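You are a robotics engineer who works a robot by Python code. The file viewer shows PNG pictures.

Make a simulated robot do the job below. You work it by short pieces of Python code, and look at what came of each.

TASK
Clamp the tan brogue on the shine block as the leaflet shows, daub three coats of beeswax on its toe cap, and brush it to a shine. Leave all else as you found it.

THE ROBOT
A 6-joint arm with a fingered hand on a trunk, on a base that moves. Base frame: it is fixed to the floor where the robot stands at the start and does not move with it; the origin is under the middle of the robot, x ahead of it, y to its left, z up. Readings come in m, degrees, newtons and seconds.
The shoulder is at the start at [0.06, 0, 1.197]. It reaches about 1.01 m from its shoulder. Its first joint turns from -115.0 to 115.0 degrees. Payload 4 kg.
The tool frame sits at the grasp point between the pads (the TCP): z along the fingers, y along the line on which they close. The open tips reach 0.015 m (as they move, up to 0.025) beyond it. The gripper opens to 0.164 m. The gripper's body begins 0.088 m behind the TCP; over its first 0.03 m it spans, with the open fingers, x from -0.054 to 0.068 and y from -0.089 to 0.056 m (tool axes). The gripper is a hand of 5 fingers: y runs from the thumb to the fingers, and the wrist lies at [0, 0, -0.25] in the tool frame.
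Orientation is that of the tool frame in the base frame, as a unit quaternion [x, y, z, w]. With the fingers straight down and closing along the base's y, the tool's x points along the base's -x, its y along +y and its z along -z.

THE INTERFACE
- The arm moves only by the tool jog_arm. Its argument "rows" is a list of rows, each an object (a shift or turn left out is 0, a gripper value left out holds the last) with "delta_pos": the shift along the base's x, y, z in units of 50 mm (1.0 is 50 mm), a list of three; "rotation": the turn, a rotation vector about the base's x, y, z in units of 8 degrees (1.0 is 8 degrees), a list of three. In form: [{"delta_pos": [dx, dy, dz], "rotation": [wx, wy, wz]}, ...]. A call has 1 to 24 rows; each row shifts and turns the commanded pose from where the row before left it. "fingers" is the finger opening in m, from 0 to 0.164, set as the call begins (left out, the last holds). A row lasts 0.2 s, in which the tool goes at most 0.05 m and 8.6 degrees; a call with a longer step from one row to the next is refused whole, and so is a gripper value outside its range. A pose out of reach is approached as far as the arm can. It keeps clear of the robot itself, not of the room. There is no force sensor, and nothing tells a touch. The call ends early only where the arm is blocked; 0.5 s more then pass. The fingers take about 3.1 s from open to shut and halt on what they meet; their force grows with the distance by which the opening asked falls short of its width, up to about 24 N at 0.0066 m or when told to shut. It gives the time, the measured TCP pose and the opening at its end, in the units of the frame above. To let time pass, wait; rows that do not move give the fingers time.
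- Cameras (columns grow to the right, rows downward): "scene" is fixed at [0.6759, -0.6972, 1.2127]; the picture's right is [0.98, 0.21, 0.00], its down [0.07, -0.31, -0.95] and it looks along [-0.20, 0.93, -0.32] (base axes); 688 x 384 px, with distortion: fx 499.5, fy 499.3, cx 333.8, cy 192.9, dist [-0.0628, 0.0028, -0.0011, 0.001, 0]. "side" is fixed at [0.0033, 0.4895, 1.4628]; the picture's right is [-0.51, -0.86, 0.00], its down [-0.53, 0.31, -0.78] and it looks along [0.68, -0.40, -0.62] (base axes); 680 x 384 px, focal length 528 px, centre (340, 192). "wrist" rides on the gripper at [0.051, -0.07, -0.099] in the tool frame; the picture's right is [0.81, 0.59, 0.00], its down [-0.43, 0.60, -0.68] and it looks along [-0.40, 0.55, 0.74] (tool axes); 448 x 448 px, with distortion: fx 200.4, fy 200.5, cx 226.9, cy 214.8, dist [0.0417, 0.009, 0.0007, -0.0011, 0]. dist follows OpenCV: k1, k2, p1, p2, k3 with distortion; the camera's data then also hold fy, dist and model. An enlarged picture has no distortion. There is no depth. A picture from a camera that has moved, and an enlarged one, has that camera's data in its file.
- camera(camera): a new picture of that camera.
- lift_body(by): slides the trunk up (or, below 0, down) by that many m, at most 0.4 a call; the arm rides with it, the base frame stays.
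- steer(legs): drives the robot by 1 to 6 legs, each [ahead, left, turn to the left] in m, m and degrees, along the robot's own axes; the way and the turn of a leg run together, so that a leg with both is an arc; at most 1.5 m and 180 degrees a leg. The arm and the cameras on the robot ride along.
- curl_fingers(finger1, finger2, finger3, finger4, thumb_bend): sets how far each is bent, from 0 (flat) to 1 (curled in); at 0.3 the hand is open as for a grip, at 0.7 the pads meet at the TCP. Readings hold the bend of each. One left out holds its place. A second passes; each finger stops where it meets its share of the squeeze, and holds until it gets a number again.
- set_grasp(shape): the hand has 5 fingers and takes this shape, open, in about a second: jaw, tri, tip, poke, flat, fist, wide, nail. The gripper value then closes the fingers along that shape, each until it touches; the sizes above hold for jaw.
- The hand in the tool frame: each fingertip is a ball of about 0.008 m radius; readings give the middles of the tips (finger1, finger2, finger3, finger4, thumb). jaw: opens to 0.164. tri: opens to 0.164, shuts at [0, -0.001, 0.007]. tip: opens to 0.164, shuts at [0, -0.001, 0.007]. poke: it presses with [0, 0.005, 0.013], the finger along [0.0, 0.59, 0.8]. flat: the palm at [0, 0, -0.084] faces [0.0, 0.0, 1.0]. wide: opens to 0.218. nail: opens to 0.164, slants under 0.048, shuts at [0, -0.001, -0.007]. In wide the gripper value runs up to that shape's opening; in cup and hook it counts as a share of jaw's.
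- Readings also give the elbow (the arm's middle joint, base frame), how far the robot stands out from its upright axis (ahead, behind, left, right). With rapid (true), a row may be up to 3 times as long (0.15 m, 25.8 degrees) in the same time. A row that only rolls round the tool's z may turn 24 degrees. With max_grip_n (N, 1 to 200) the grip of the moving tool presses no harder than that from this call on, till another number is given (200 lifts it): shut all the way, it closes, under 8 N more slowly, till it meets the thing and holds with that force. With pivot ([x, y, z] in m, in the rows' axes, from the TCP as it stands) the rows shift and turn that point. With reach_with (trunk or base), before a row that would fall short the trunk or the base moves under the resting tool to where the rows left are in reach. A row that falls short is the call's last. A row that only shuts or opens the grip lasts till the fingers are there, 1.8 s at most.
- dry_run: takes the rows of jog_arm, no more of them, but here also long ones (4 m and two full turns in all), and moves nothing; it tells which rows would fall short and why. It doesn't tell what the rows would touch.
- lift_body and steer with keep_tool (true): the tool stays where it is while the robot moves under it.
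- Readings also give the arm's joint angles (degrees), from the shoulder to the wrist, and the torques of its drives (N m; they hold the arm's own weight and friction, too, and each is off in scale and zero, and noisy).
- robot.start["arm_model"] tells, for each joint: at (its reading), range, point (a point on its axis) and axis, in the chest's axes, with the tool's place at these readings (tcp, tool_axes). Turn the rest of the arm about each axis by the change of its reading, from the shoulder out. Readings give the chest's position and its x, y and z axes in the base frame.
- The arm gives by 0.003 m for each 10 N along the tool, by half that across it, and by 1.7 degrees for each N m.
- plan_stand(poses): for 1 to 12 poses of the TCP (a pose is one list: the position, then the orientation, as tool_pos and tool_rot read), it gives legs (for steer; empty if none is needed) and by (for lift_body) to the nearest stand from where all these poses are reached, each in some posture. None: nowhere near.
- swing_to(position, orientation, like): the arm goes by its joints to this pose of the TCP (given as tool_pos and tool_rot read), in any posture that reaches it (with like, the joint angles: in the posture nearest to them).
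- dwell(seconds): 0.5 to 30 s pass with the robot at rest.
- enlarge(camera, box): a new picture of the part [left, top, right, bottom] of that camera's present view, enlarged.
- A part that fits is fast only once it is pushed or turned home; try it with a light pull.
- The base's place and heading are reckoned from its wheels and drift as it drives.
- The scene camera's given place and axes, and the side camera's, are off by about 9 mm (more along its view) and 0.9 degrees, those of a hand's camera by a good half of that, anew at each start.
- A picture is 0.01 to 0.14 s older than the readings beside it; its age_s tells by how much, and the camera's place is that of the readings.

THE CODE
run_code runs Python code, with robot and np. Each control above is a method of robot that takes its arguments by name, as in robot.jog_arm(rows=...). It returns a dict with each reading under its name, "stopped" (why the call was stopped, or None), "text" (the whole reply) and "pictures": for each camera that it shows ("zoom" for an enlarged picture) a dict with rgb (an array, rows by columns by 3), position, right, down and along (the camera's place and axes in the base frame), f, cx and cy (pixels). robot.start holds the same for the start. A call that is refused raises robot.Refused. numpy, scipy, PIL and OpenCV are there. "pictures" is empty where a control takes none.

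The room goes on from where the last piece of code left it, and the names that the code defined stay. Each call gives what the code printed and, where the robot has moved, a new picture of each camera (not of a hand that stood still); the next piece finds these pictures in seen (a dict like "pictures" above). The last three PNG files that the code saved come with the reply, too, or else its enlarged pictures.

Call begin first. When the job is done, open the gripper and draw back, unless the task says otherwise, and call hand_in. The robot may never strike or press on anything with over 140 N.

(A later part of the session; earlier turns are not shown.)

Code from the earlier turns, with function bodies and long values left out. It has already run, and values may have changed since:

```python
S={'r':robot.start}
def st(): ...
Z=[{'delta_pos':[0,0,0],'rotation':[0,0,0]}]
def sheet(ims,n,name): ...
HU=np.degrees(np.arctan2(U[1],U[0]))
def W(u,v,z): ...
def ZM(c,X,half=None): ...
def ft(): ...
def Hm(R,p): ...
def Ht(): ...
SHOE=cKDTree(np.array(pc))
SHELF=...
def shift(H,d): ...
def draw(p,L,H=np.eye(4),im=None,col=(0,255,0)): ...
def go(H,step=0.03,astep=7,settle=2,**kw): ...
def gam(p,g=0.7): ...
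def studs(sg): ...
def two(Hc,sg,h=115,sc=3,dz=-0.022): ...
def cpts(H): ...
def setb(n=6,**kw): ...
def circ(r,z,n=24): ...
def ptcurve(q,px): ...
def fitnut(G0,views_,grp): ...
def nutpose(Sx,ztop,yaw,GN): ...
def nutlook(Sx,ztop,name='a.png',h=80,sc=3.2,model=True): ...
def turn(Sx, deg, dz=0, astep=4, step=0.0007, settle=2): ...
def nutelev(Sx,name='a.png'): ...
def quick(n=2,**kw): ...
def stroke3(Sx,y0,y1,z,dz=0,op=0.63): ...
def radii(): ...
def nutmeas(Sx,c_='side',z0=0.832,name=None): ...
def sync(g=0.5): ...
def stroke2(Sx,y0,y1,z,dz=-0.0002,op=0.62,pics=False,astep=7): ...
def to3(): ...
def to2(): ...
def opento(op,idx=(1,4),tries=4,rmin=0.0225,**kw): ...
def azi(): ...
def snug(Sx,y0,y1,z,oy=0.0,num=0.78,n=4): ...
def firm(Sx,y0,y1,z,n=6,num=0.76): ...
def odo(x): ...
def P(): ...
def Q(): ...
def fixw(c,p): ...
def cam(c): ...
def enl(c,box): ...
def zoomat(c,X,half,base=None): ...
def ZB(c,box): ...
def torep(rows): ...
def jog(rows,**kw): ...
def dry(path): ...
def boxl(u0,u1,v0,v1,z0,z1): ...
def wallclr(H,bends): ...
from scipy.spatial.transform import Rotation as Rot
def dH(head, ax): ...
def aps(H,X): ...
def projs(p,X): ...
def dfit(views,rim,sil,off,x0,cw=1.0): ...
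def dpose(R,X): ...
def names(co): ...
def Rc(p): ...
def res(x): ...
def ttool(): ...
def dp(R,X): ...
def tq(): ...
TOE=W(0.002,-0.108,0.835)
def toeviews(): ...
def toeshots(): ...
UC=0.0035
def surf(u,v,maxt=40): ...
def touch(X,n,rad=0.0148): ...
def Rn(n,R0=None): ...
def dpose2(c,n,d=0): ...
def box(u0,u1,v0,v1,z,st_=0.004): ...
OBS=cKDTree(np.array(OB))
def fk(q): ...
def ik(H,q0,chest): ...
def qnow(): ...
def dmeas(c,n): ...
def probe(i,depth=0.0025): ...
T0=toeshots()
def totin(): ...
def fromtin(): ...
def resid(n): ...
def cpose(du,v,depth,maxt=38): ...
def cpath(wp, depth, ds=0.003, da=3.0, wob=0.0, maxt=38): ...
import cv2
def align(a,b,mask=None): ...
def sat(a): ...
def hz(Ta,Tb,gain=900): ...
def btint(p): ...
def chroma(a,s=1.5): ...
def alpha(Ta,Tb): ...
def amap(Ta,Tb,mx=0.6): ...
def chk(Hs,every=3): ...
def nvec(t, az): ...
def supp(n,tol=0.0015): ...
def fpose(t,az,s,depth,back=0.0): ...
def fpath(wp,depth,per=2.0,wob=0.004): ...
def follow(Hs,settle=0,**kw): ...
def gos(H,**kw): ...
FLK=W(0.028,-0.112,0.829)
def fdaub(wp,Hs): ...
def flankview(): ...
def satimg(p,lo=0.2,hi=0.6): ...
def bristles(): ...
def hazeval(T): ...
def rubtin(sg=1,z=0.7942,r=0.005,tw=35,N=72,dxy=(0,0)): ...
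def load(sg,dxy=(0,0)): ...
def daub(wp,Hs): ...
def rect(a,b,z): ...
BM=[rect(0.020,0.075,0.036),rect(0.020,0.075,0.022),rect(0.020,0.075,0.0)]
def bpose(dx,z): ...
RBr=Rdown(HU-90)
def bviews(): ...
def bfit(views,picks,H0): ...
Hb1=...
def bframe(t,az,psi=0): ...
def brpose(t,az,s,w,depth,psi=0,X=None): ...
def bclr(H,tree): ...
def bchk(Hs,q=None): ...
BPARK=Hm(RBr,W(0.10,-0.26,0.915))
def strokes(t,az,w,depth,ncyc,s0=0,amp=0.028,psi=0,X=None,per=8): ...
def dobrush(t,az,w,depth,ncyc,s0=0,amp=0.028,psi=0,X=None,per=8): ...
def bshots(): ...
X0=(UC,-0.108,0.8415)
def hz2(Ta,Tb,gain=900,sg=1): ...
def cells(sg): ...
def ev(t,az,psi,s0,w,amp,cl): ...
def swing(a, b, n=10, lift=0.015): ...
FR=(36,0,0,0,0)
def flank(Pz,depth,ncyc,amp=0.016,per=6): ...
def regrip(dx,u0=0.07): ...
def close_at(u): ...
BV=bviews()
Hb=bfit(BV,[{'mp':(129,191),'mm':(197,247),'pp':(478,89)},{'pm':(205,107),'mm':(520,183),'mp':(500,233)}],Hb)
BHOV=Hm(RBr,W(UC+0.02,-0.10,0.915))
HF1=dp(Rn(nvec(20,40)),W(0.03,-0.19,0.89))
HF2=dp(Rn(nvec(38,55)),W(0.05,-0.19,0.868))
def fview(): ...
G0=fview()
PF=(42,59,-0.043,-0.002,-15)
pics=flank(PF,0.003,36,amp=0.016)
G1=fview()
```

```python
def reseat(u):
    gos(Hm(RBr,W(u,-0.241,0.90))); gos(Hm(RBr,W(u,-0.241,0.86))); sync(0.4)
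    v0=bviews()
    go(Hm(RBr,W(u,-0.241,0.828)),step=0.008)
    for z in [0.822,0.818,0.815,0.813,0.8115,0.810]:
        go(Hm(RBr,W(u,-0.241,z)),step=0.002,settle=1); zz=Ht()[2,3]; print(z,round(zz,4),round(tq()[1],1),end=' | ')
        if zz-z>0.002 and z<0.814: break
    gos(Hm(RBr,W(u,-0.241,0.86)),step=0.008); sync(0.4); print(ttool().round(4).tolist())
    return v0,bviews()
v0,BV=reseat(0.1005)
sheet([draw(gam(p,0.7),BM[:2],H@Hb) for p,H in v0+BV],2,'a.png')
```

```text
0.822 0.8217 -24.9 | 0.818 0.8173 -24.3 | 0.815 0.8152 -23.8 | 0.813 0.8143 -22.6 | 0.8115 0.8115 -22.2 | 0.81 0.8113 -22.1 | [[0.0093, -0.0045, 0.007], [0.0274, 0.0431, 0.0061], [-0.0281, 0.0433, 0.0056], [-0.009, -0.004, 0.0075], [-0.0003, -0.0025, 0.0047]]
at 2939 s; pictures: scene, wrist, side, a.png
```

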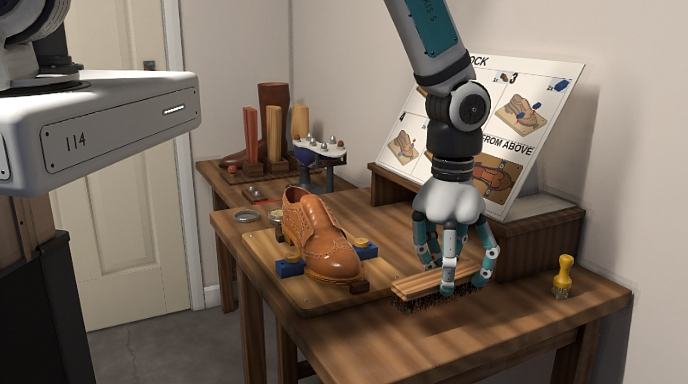

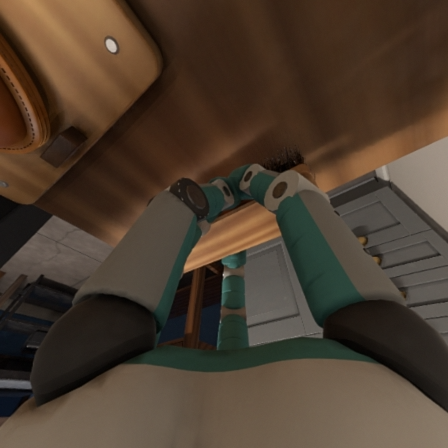

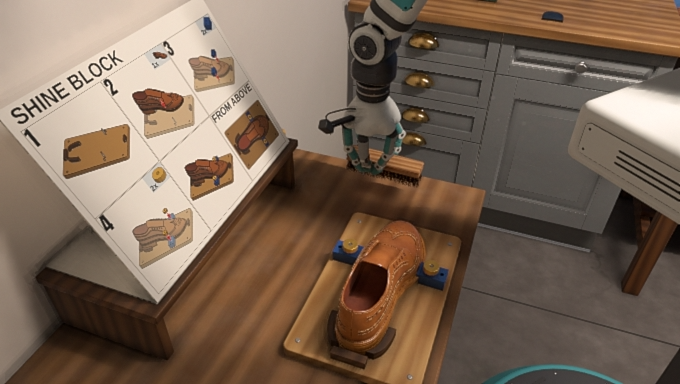

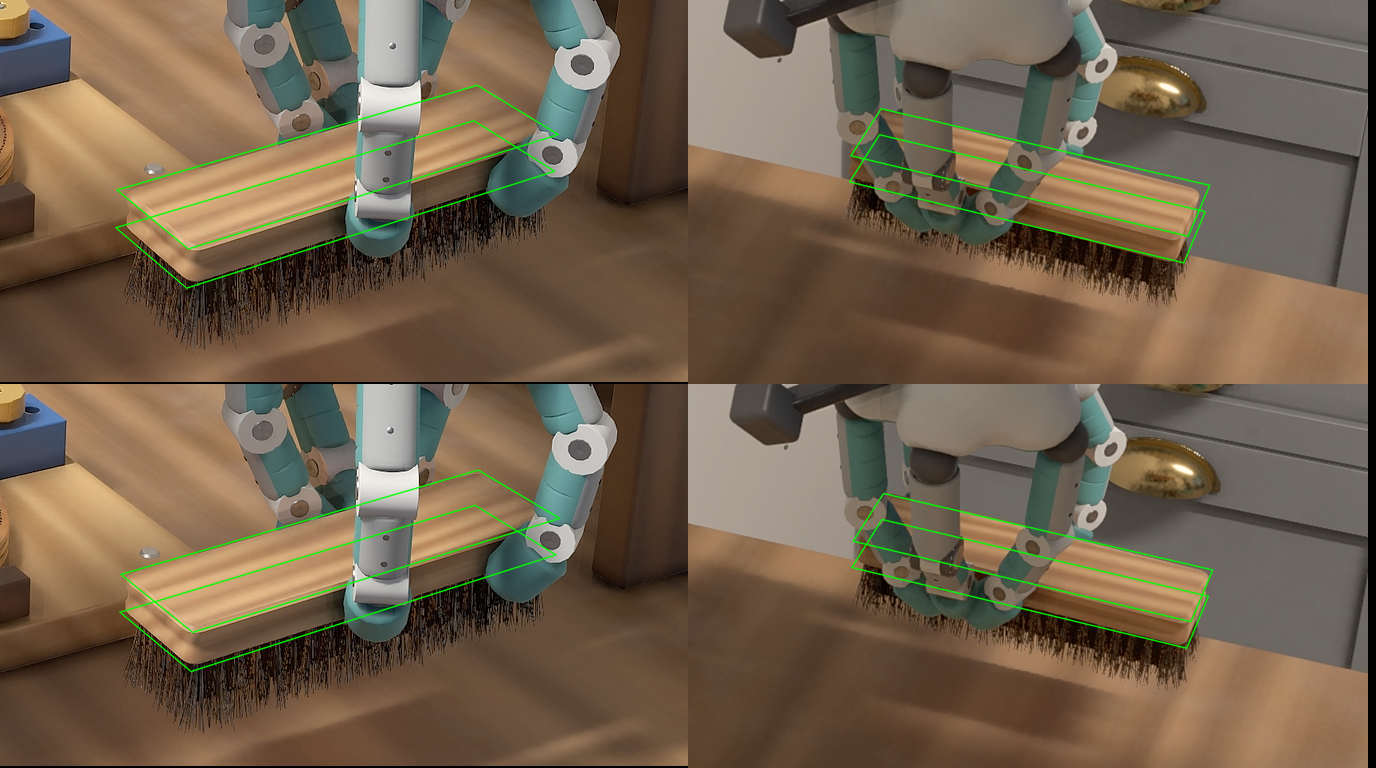

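```python
gos(Hm(RBr,W(0.09,-0.241,0.915))); gos(BHOV); sync(0.4)
pics=flank(PF,0.0042,36,amp=0.016)
gos(BHOV); G2=fview()
def wdiff(A,Bq,gain=2000):
    m=np.zeros((448,448),np.float32); m[30:340,30:330]=1
    b2,_=align(A['rgb'],Bq['rgb'],m); d=sat(A['rgb'])-sat(b2)
    return np.ascontiguousarray(cv2.applyColorMap(np.clip(d*gain+40,0,255).astype(np.uint8),cv2.COLORMAP_JET)[...,::-1])
sheet([gam(G1,0.8)['rgb'],gam(G2,0.8)['rgb'],wdiff(G1,G2),satimg(G1,0.1,0.6),satimg(G2,0.1,0.6),wdiff(G0,G2,900)],3,'a.png')
```

```text
OFF [ 4.2 -1.5  1.2] [-0.3  0.  -0.1]
(42, 59) [2.4, 2.6, 2.4, 1.9, 0.3, -0.0, -0.1, -0.2, -0.1] [0.0067 0.0059 0.007  0.007  0.006 ] 0.0178
at 3009 s; pictures: scene, wrist, side, a.png
```

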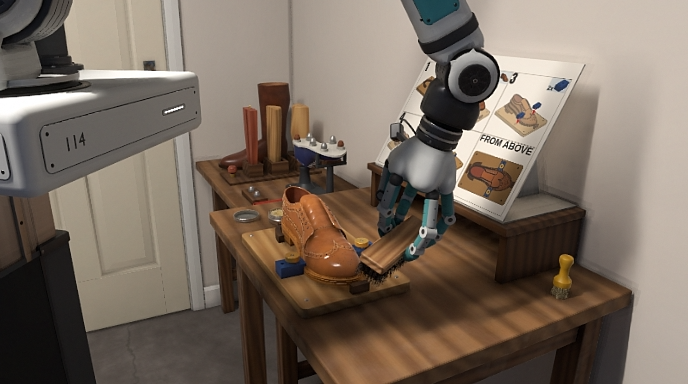

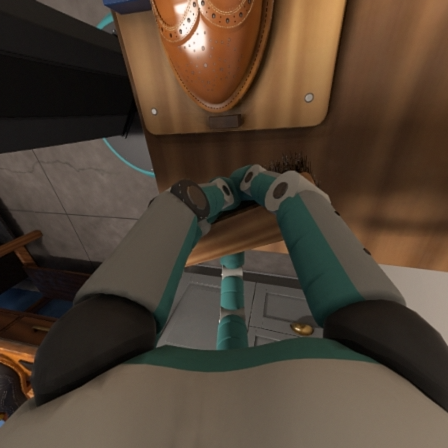

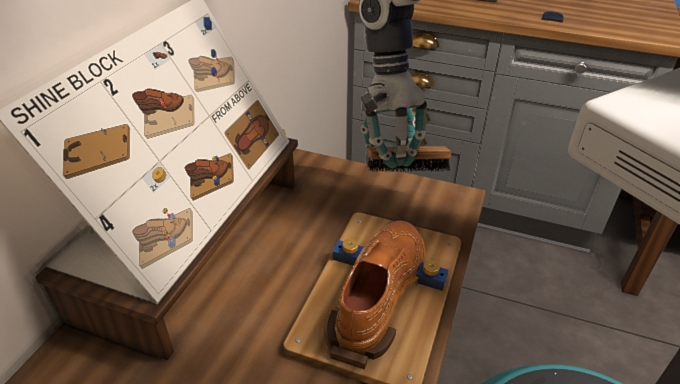

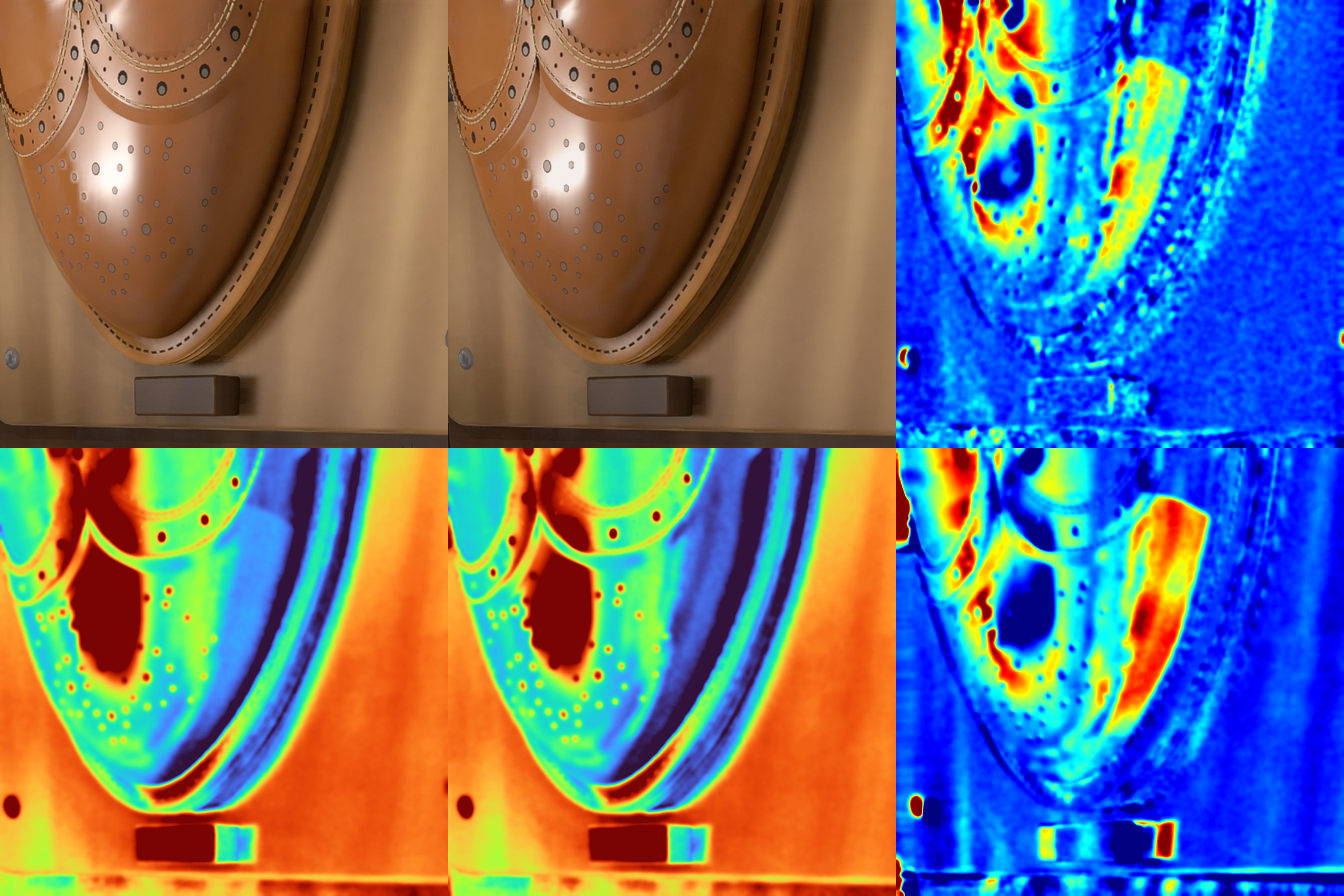

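```python
v0,BV=reseat(0.1005)
sheet([draw(gam(p,0.7),BM[:2],H@Hb) for p,H in v0+BV],2,'a.png')
```

```text
0.822 0.8223 -22.8 | 0.818 0.8188 -21.5 | 0.815 0.8158 -21.4 | 0.813 0.8156 -21.5 | [[0.0099, -0.0034, 0.0067], [0.0294, 0.0419, 0.0059], [-0.03, 0.0432, 0.0056], [-0.0094, -0.003, 0.0082], [-0.0003, -0.0018, 0.006]]
at 3018 s; pictures: scene, wrist, side, a.png
```

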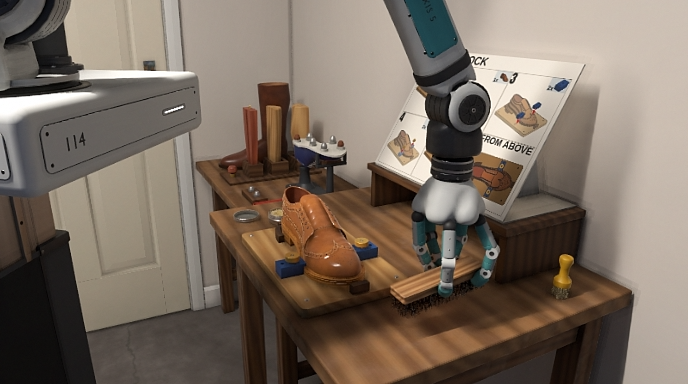

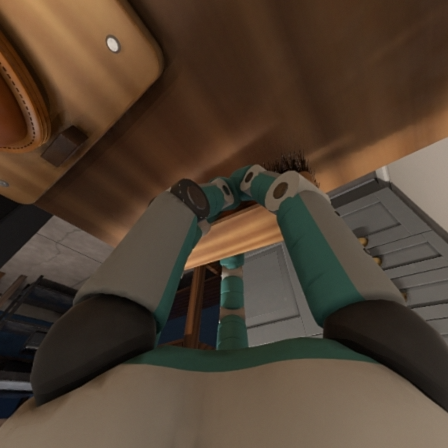

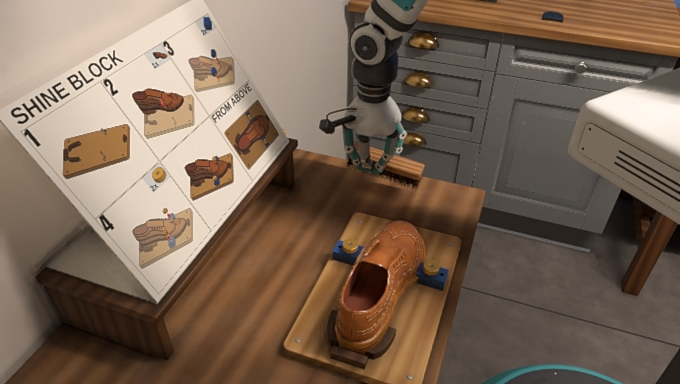

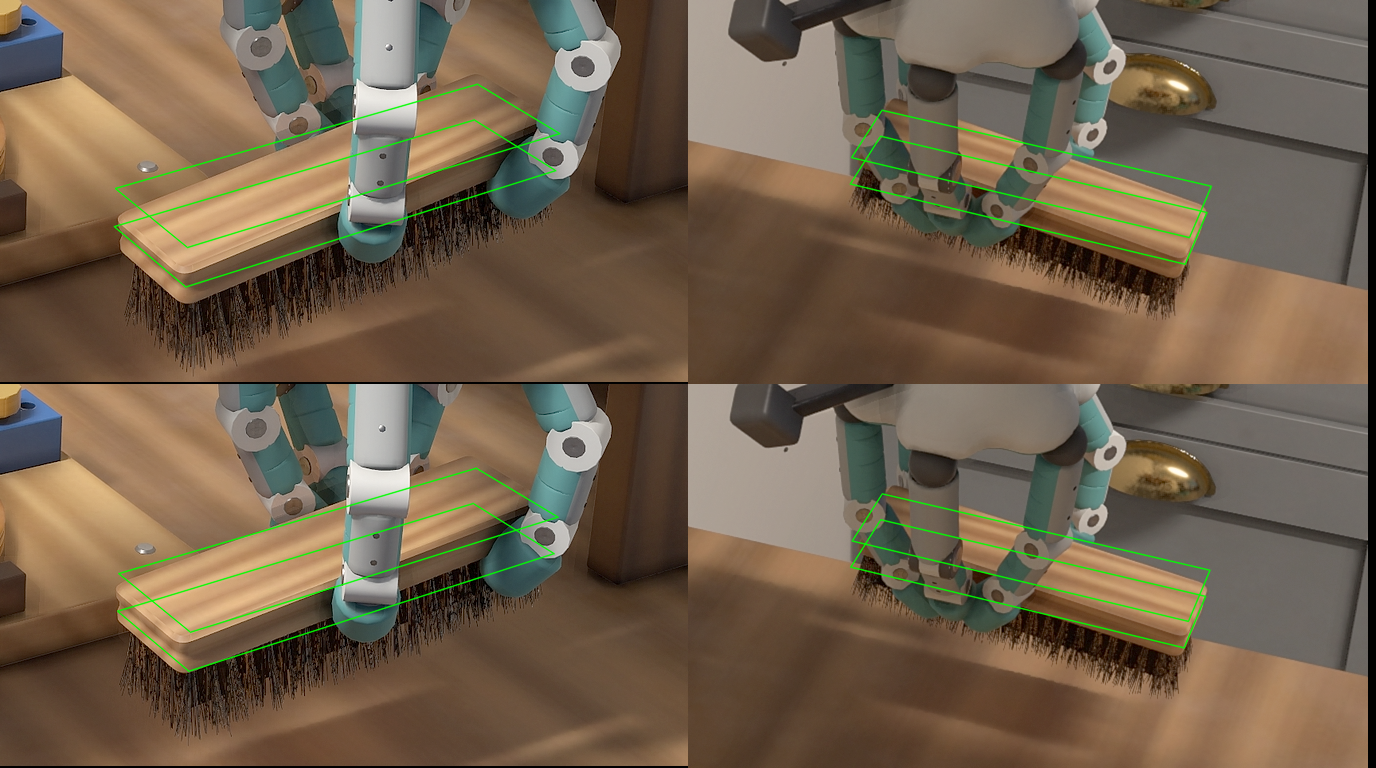

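```python
def regrip(u0):
    go(Hm(RBr,W(u0,-0.241,0.828)),step=0.012)
    for z in [0.822,0.818,0.815,0.8125]:
        go(Hm(RBr,W(u0,-0.241,z)),step=0.003,settle=1); zz=Ht()[2,3]
    print('down',z,zz)
    jog(Z*2,fingers=0.0,max_grip_n=5)
    jog(Z*9,fingers=0.10); print(ttool().round(4).tolist())
    X=W(0.075,-0.26,0.80); return [ZM('scene',X,75),ZM('side',X,75)]
pa=regrip(0.1005)
Hguess=Hm(Rot.from_euler('z',HU-90,degrees=True),W(0.0745,-0.263,0.779))
sheet([draw(gam(p,0.7),BM[:1],Hguess) for p in pa],2,'b.png')
close_at(0.1025)
BV=bviews()
sheet([gam(p,0.7)['rgb'] for p,H in BV]+[draw(gam(p,0.7),BM[:2],H@Hb) for p,H in BV],2,'a.png')
```

```text
down 0.8125 0.8141924304255312
[[0.0547, -0.0177, 0.0067], [0.0466, 0.064, 0.0063], [-0.0454, 0.0631, 0.0065], [-0.0543, -0.0178, 0.0076], [-0.0004, -0.0581, 0.0057]]
[[0.0107, -0.0042, 0.0078], [0.031, 0.0474, 0.0061], [-0.0309, 0.0472, 0.0069], [-0.0111, -0.0037, 0.0091], [0.0, -0.004, 0.0064]]
[[0.0103, -0.0032, 0.0073], [0.0268, 0.0467, 0.0061], [-0.0274, 0.0462, 0.0063], [-0.0102, -0.0033, 0.008], [0.0005, -0.0026, 0.0052]]
0.817 0.8151 -24.8 | 0.815 0.8144 -23.7 | 0.8135 0.8121 -23.2 | 0.812 0.8116 -21.8 | t 3042.6 pos [0.6994, 0.0162, 0.8572] rot [0.941, 0.337, -0.001, -0.001] w 0.019 j [-30.6, 51.8, 0.0, 99.3, 0.1, 28.8, 81.4] bend [0.68, 0.48, 0.48, 0.68, 0.77]
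[[0.0102, -0.0046, 0.0083], [0.0285, 0.0463, 0.0058], [-0.0274, 0.0462, 0.0063], [-0.01, -0.0046, 0.0072], [0.0005, -0.0026, 0.0052]]
at 3043 s; pictures: scene, wrist, side, b.png, a.png
```

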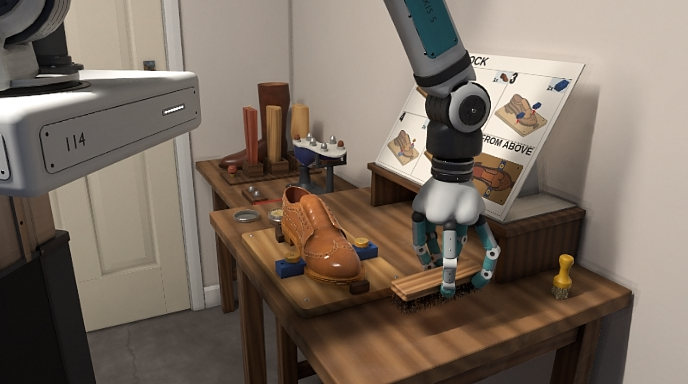

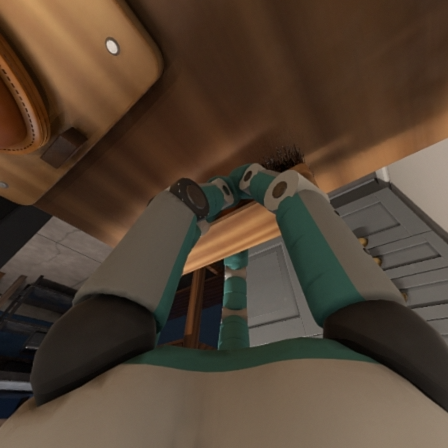

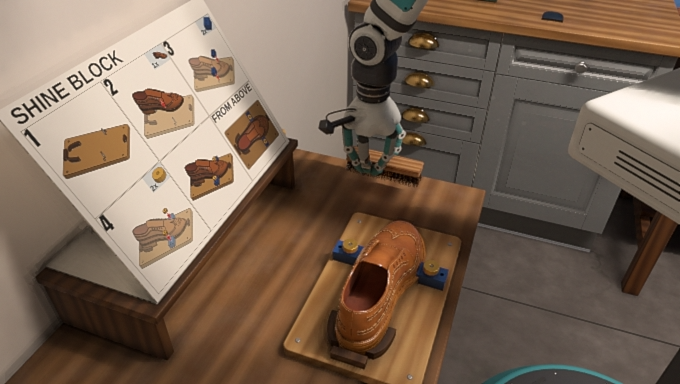

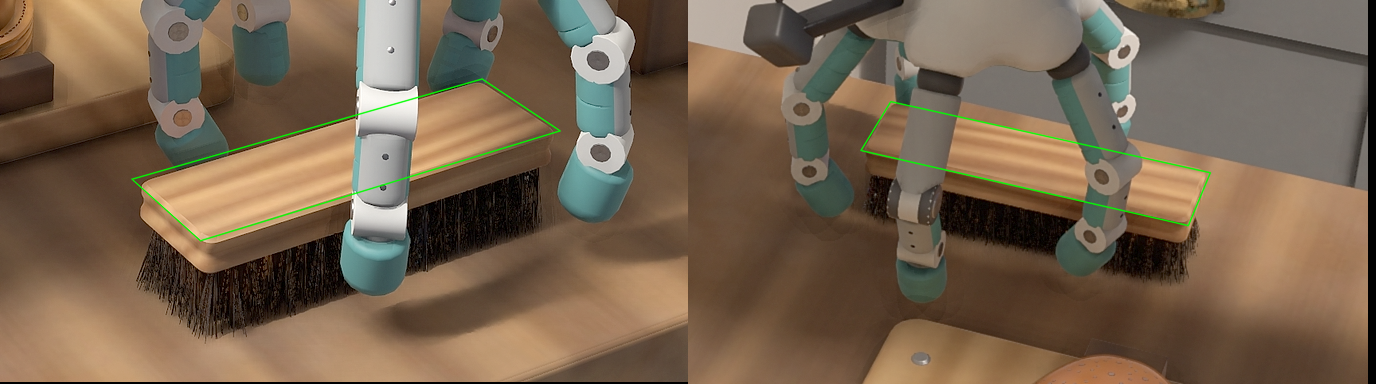

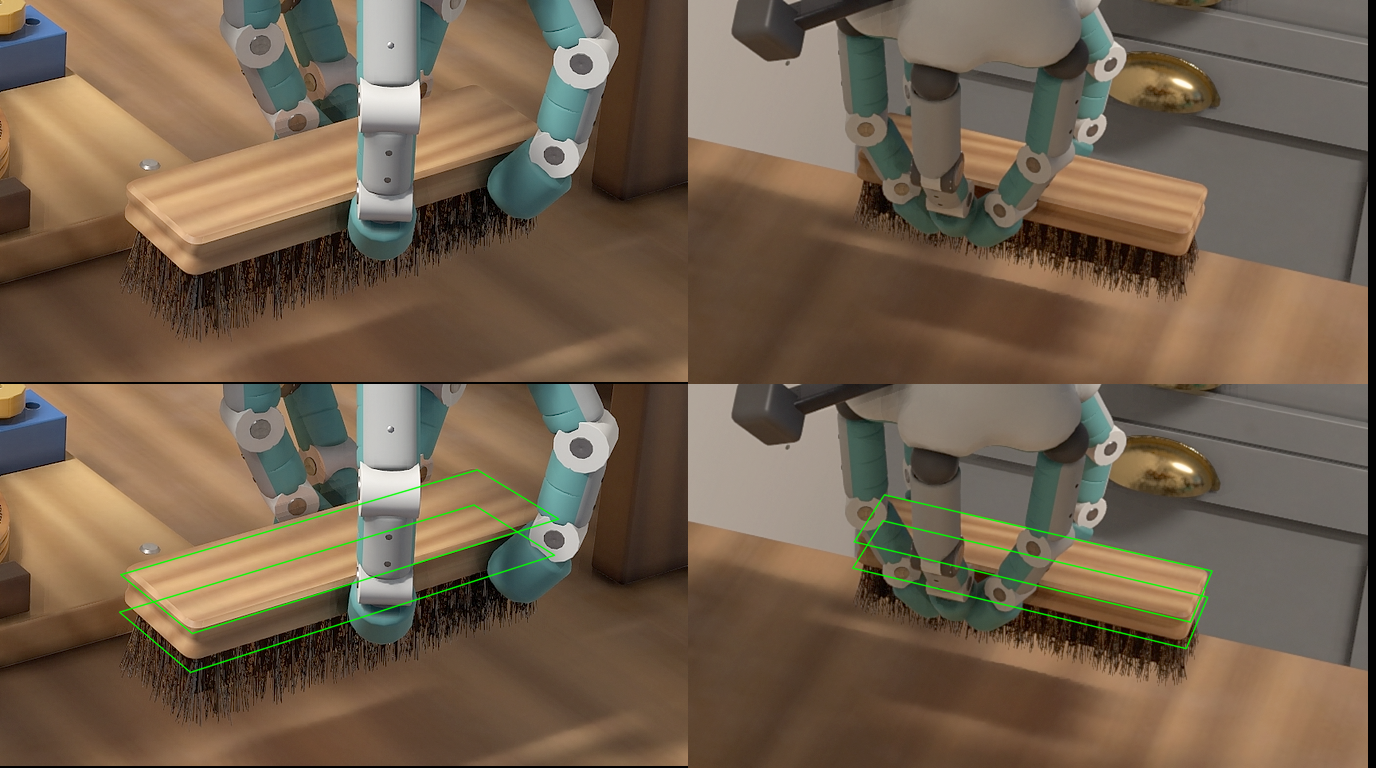

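```python
Hb=bfit(BV,[{'mp':(127,186),'mm':(195,243),'pp':(476,86)},{'pm':(205,111),'mm':(519,185),'mp':(499,234)}],Hb); print(Hb.round(4)); Hbi=np.linalg.inv(Hb)
gos(Hm(RBr,W(0.09,-0.241,0.915))); gos(BHOV); sync(0.4); gos(BHOV); sync(0.3)
pics=flank(PF,0.0038,24,amp=0.016)
gos(BHOV); sync(0.4); G3=fview()
sheet([gam(G2,0.8)['rgb'],gam(G3,0.8)['rgb'],wdiff(G2,G3),satimg(G2,0.1,0.6),satimg(G3,0.1,0.6)],3,'a.png')
```

```text
[-0.8  0.5 -1.6  0.4  0.9  0.6 -4.1 -0.9  1.5  0.1  0.4 -1.3] [ 0.2 -0.5  1.7] [-0.1  0.6 -0.4]
[[-0.0019  0.9997 -0.0258 -0.0252]
 [ 0.9998  0.0025  0.0208  0.0221]
 [ 0.0209 -0.0258 -0.9995  0.0317]
 [ 0.      0.      0.      1.    ]]
(42, 59) [3.6, 2.8, 2.6, 2.5, 2.5, 3.2] [0.0068 0.0065 0.0056 0.0072 0.0052] 0.0195
at 3097 s; pictures: scene, wrist, side, a.png
```

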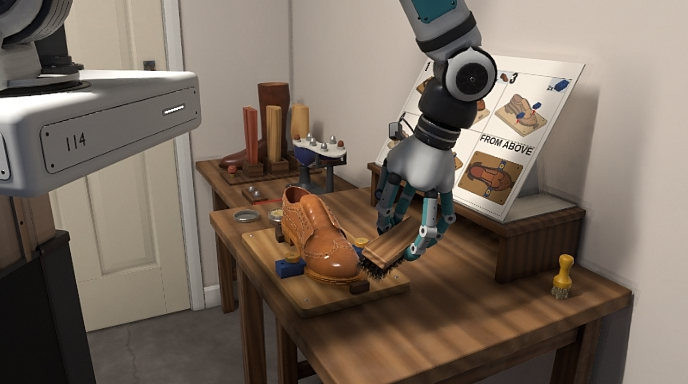

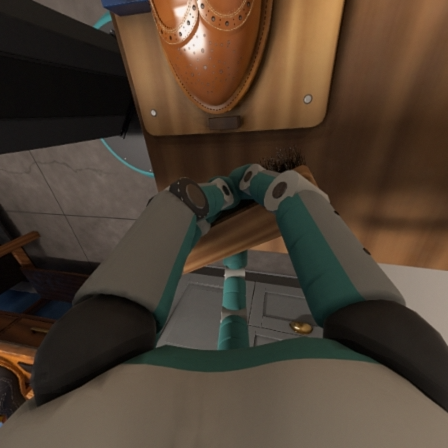

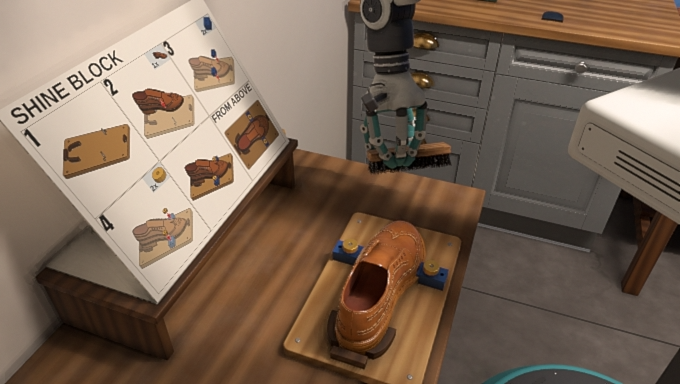

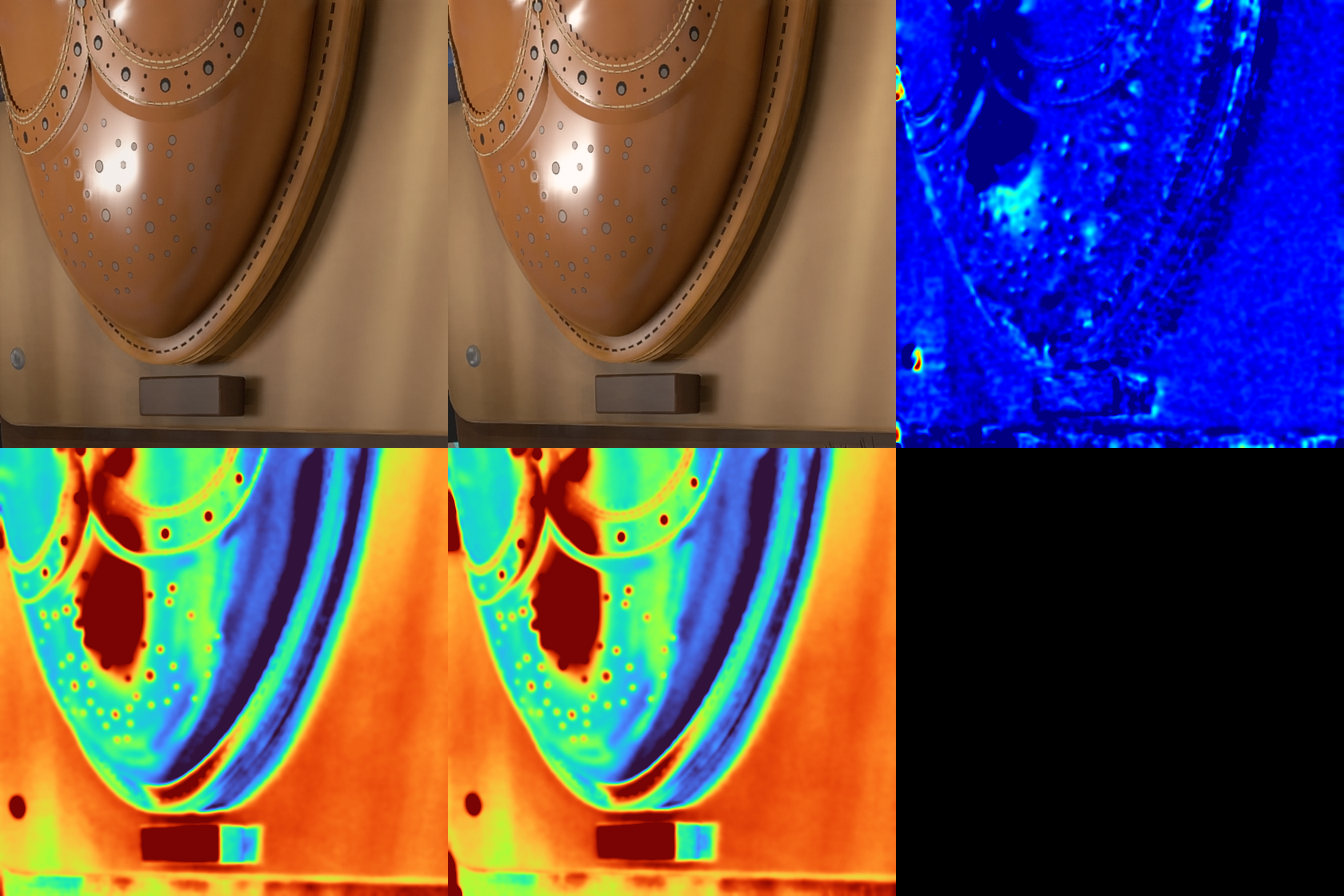

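```python
gos(BPARK); sync(0.3); U7=[ZM('scene',TOE,45),ZM('side',TOE,45)]
q=bchk(strokes(40,0,0.0,0.003,1,s0=-0.022,amp=0.024),np.array([-20,52,110,58,46,20.]))
gos(BHOV); sync(0.4)
dobrush(40,0,0.0,0.0032,18,s0=-0.022,amp=0.024)
dobrush(12,0,0,0.003,15,s0=-0.022,amp=0.024,X=X0)
U8=bshots(); print([h[1] for h in hazeval(U7)],[h[1] for h in hazeval(U8)])
sheet([U7[0]['rgb'],U8[0]['rgb']]+hz2(U7,U8,2500,-1)+hz2(T0,U8,900,1),2,'a.png')
```

```text
q [-24.  51. 107.  54.  45.  20.] [-22.  54. 115.  57.  48.  27.] brush-obs 10 hand 11 shelf 156 0.273
(40, 0) [2.6, 0.6, 0.6, 0.6, -1.0, -0.7] [0.0074 0.0061 0.0049 0.0084 0.0046] 0.0176
(12, 0) [-0.4, -0.6, -1.0, -1.1, 0.4] [0.0074 0.0065 0.0066 0.0075 0.0036] 0.018
[np.float64(0.35), np.float64(0.273), np.float64(0.286), np.float64(0.276)] [np.float64(0.353), np.float64(0.275), np.float64(0.286), np.float64(0.285)]
at 3172 s; pictures: scene, wrist, side, a.png
```

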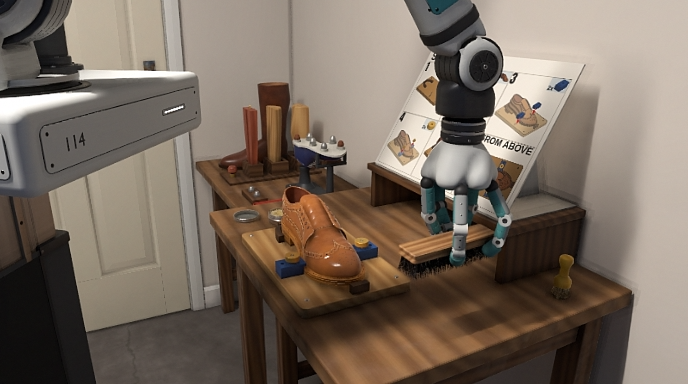

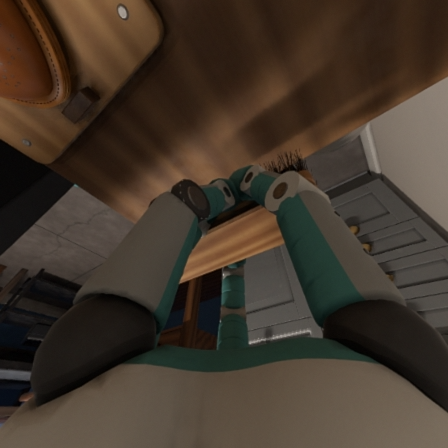

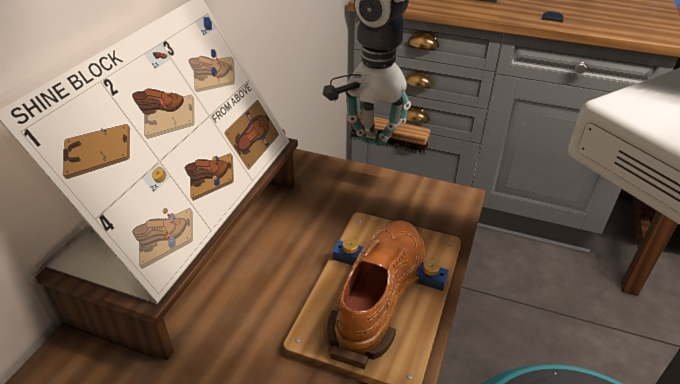

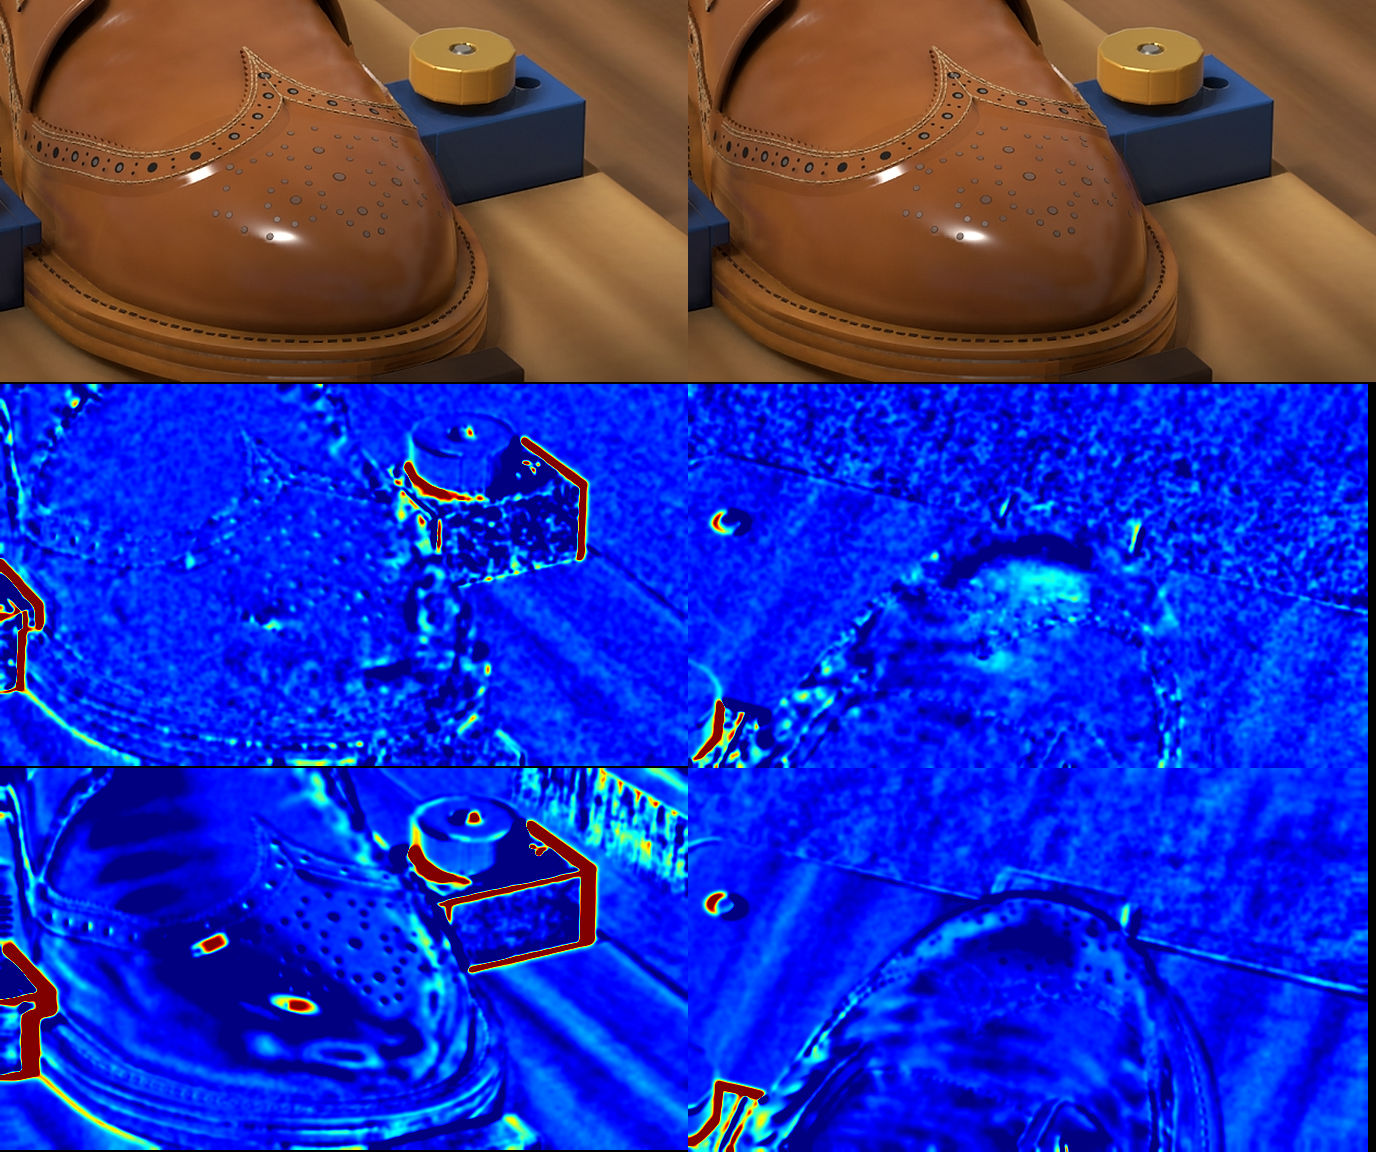

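```python
gos(Hm(RBr,W(0.1005,-0.241,0.86)),step=0.008); sync(0.3); print(ttool().round(4).tolist())
BV=bviews()
sheet([gam(p,0.7)['rgb'] for p,H in BV]+[draw(gam(p,0.7),BM[:2],H@Hb) for p,H in BV],2,'a.png')
```

```text
[[0.0084, -0.0031, 0.0074], [0.0295, 0.0419, 0.0056], [-0.0286, 0.0425, 0.0066], [-0.0089, -0.0029, 0.0075], [-0.0001, -0.0017, 0.0036]]
at 3174 s; pictures: scene, wrist, side, a.png
```

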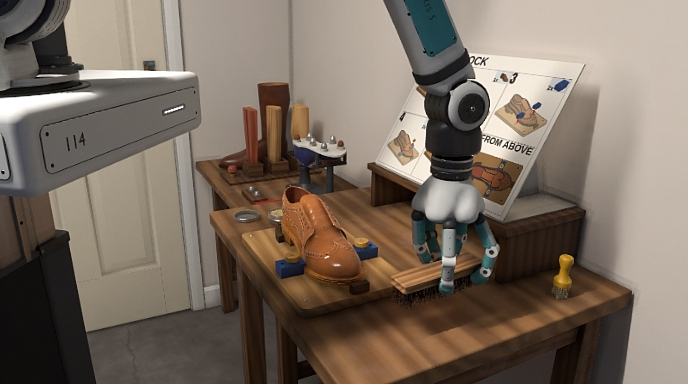

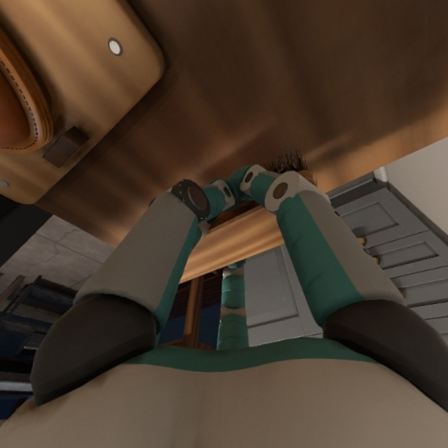

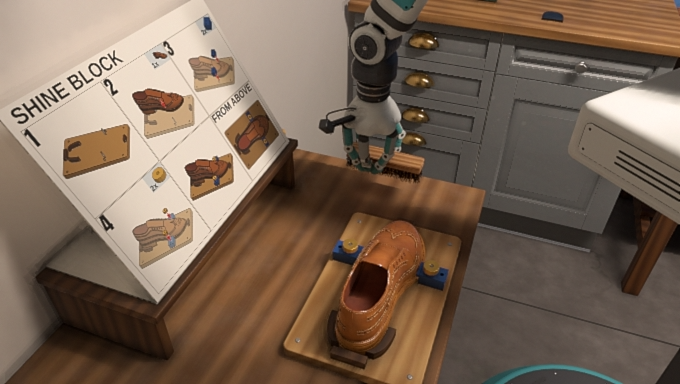

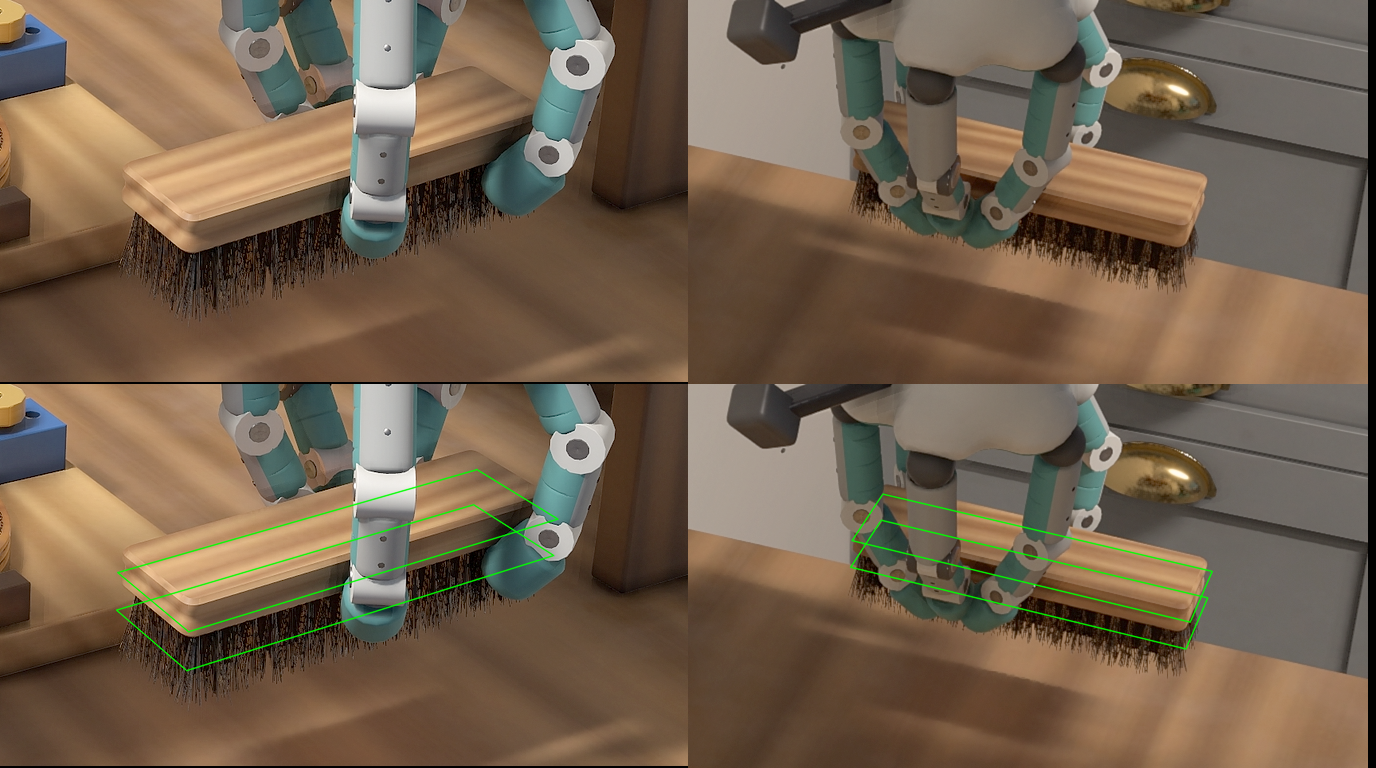

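```python
gos(Hm(RBr,W(0.1005,-0.246,0.82)),step=0.012)
for z in [0.813,0.809,0.806,0.804,0.8025,0.801]:
    go(Hm(RBr,W(0.1005,-0.246,z)),step=0.003,settle=1); zz=Ht()[2,3]; print(z,round(zz,4),round(tq()[1],1),end=' | ')
    if zz-z>0.0016 and z<0.807: break
jog(Z*2,fingers=0.0,max_grip_n=5)
jog(Z*9,fingers=0.10); print(ttool().round(4).tolist())
gos(Hm(RBr,W(0.1005,-0.246,0.8175)),step=0.005)
X=W(0.075,-0.265,0.80); pa=[ZM('scene',X,75),ZM('side',X,75)]
Hguess=Hm(Rot.from_euler('z',HU-90,degrees=True),W(0.0745,-0.268,0.779))
sheet([draw(gam(p,0.7),BM[:1],Hguess) for p in pa],2,'b.png')
```

```text
0.813 0.8131 -25.4 | 0.809 0.8089 -24.4 | 0.806 0.8065 -25.0 | 0.804 0.8051 -23.9 | 0.8025 0.8036 -22.8 | 0.801 0.8016 -21.9 | [[0.055, -0.0182, 0.007], [0.0446, 0.0629, 0.0076], [-0.0453, 0.0619, 0.0068], [-0.0555, -0.0183, 0.0071], [-0.0001, -0.0581, 0.0071]]
at 3189 s; pictures: scene, wrist, side, b.png
```

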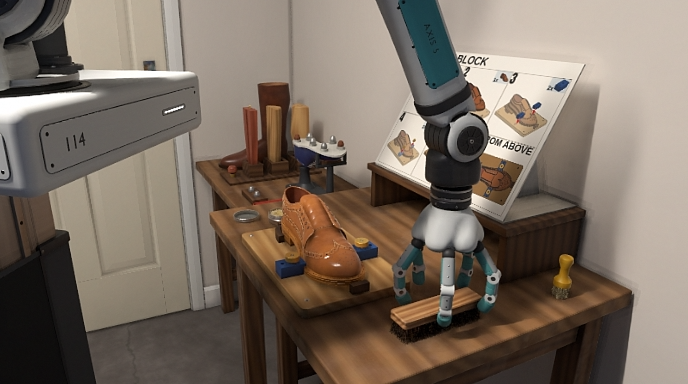

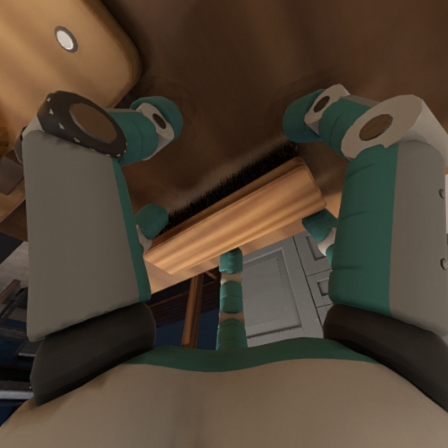

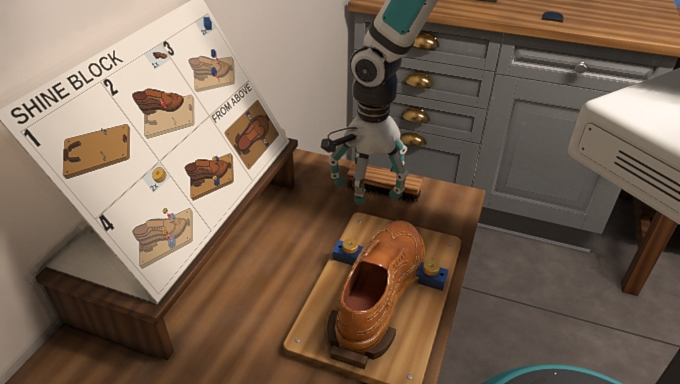

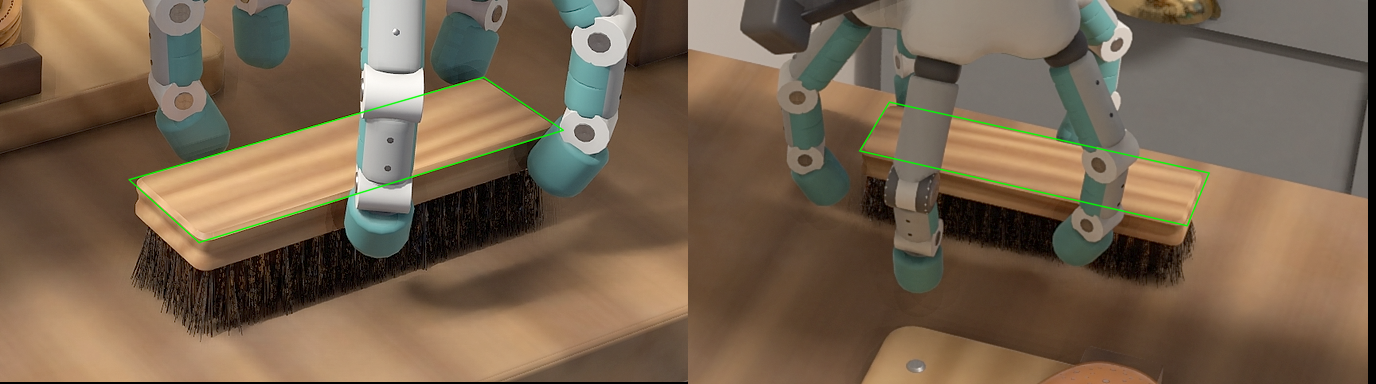

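```python
u=0.056
gos(Hm(RBr,W(u,-0.247,0.8175)),step=0.008)
jog(Z*8,fingers=0.0,max_grip_n=7); jog(Z*6); print(ttool().round(4).tolist())
jog(Z*3,fingers=0.0,max_grip_n=13)
go(shift(S['cmd'],[0,0,0.006]),step=0.003)
jog(Z*4,fingers=0.0,max_grip_n=24); print(ttool().round(4).tolist())
for z in [0.819,0.817,0.815,0.8135]:
    go(Hm(RBr,W(u,-0.247,z)),step=0.003,settle=1); zz=Ht()[2,3]; print(z,round(zz,4),round(tq()[1],1),end=' | ')
    if zz-z>0.0018: break
gos(Hm(RBr,W(u,-0.247,0.86)),step=0.008); sync(0.4); st()
Hb=Hb1.copy(); Hb[0,3]=0.018
BV=bviews()
sheet([gam(p,0.7)['rgb'] for p,H in BV]+[draw(gam(p,0.7),BM[:2],H@Hb) for p,H in BV],2,'a.png')
```

```text
[[0.011, -0.0037, 0.0074], [0.0309, 0.0471, 0.0063], [-0.0306, 0.0484, 0.0067], [-0.0089, -0.0033, 0.0106], [-0.0004, -0.0041, 0.0069]]
[[0.0104, -0.0035, 0.0072], [0.0263, 0.0461, 0.006], [-0.0259, 0.0456, 0.0053], [-0.0089, -0.0033, 0.0106], [-0.0003, -0.0033, 0.0059]]
0.819 0.8195 -23.0 | 0.817 0.8168 -23.1 | 0.815 0.8164 -20.9 | 0.8135 0.8172 -19.7 | t 3206.0 pos [0.669, -0.0166, 0.859] rot [0.941, 0.338, 0.001, 0.0] w 0.0174 j [-29.3, 47.9, 0.0, 108.3, -0.1, 23.6, 80.0] bend [0.68, 0.48, 0.48, 0.66, 0.78]
at 3206 s; pictures: scene, wrist, side, a.png
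```

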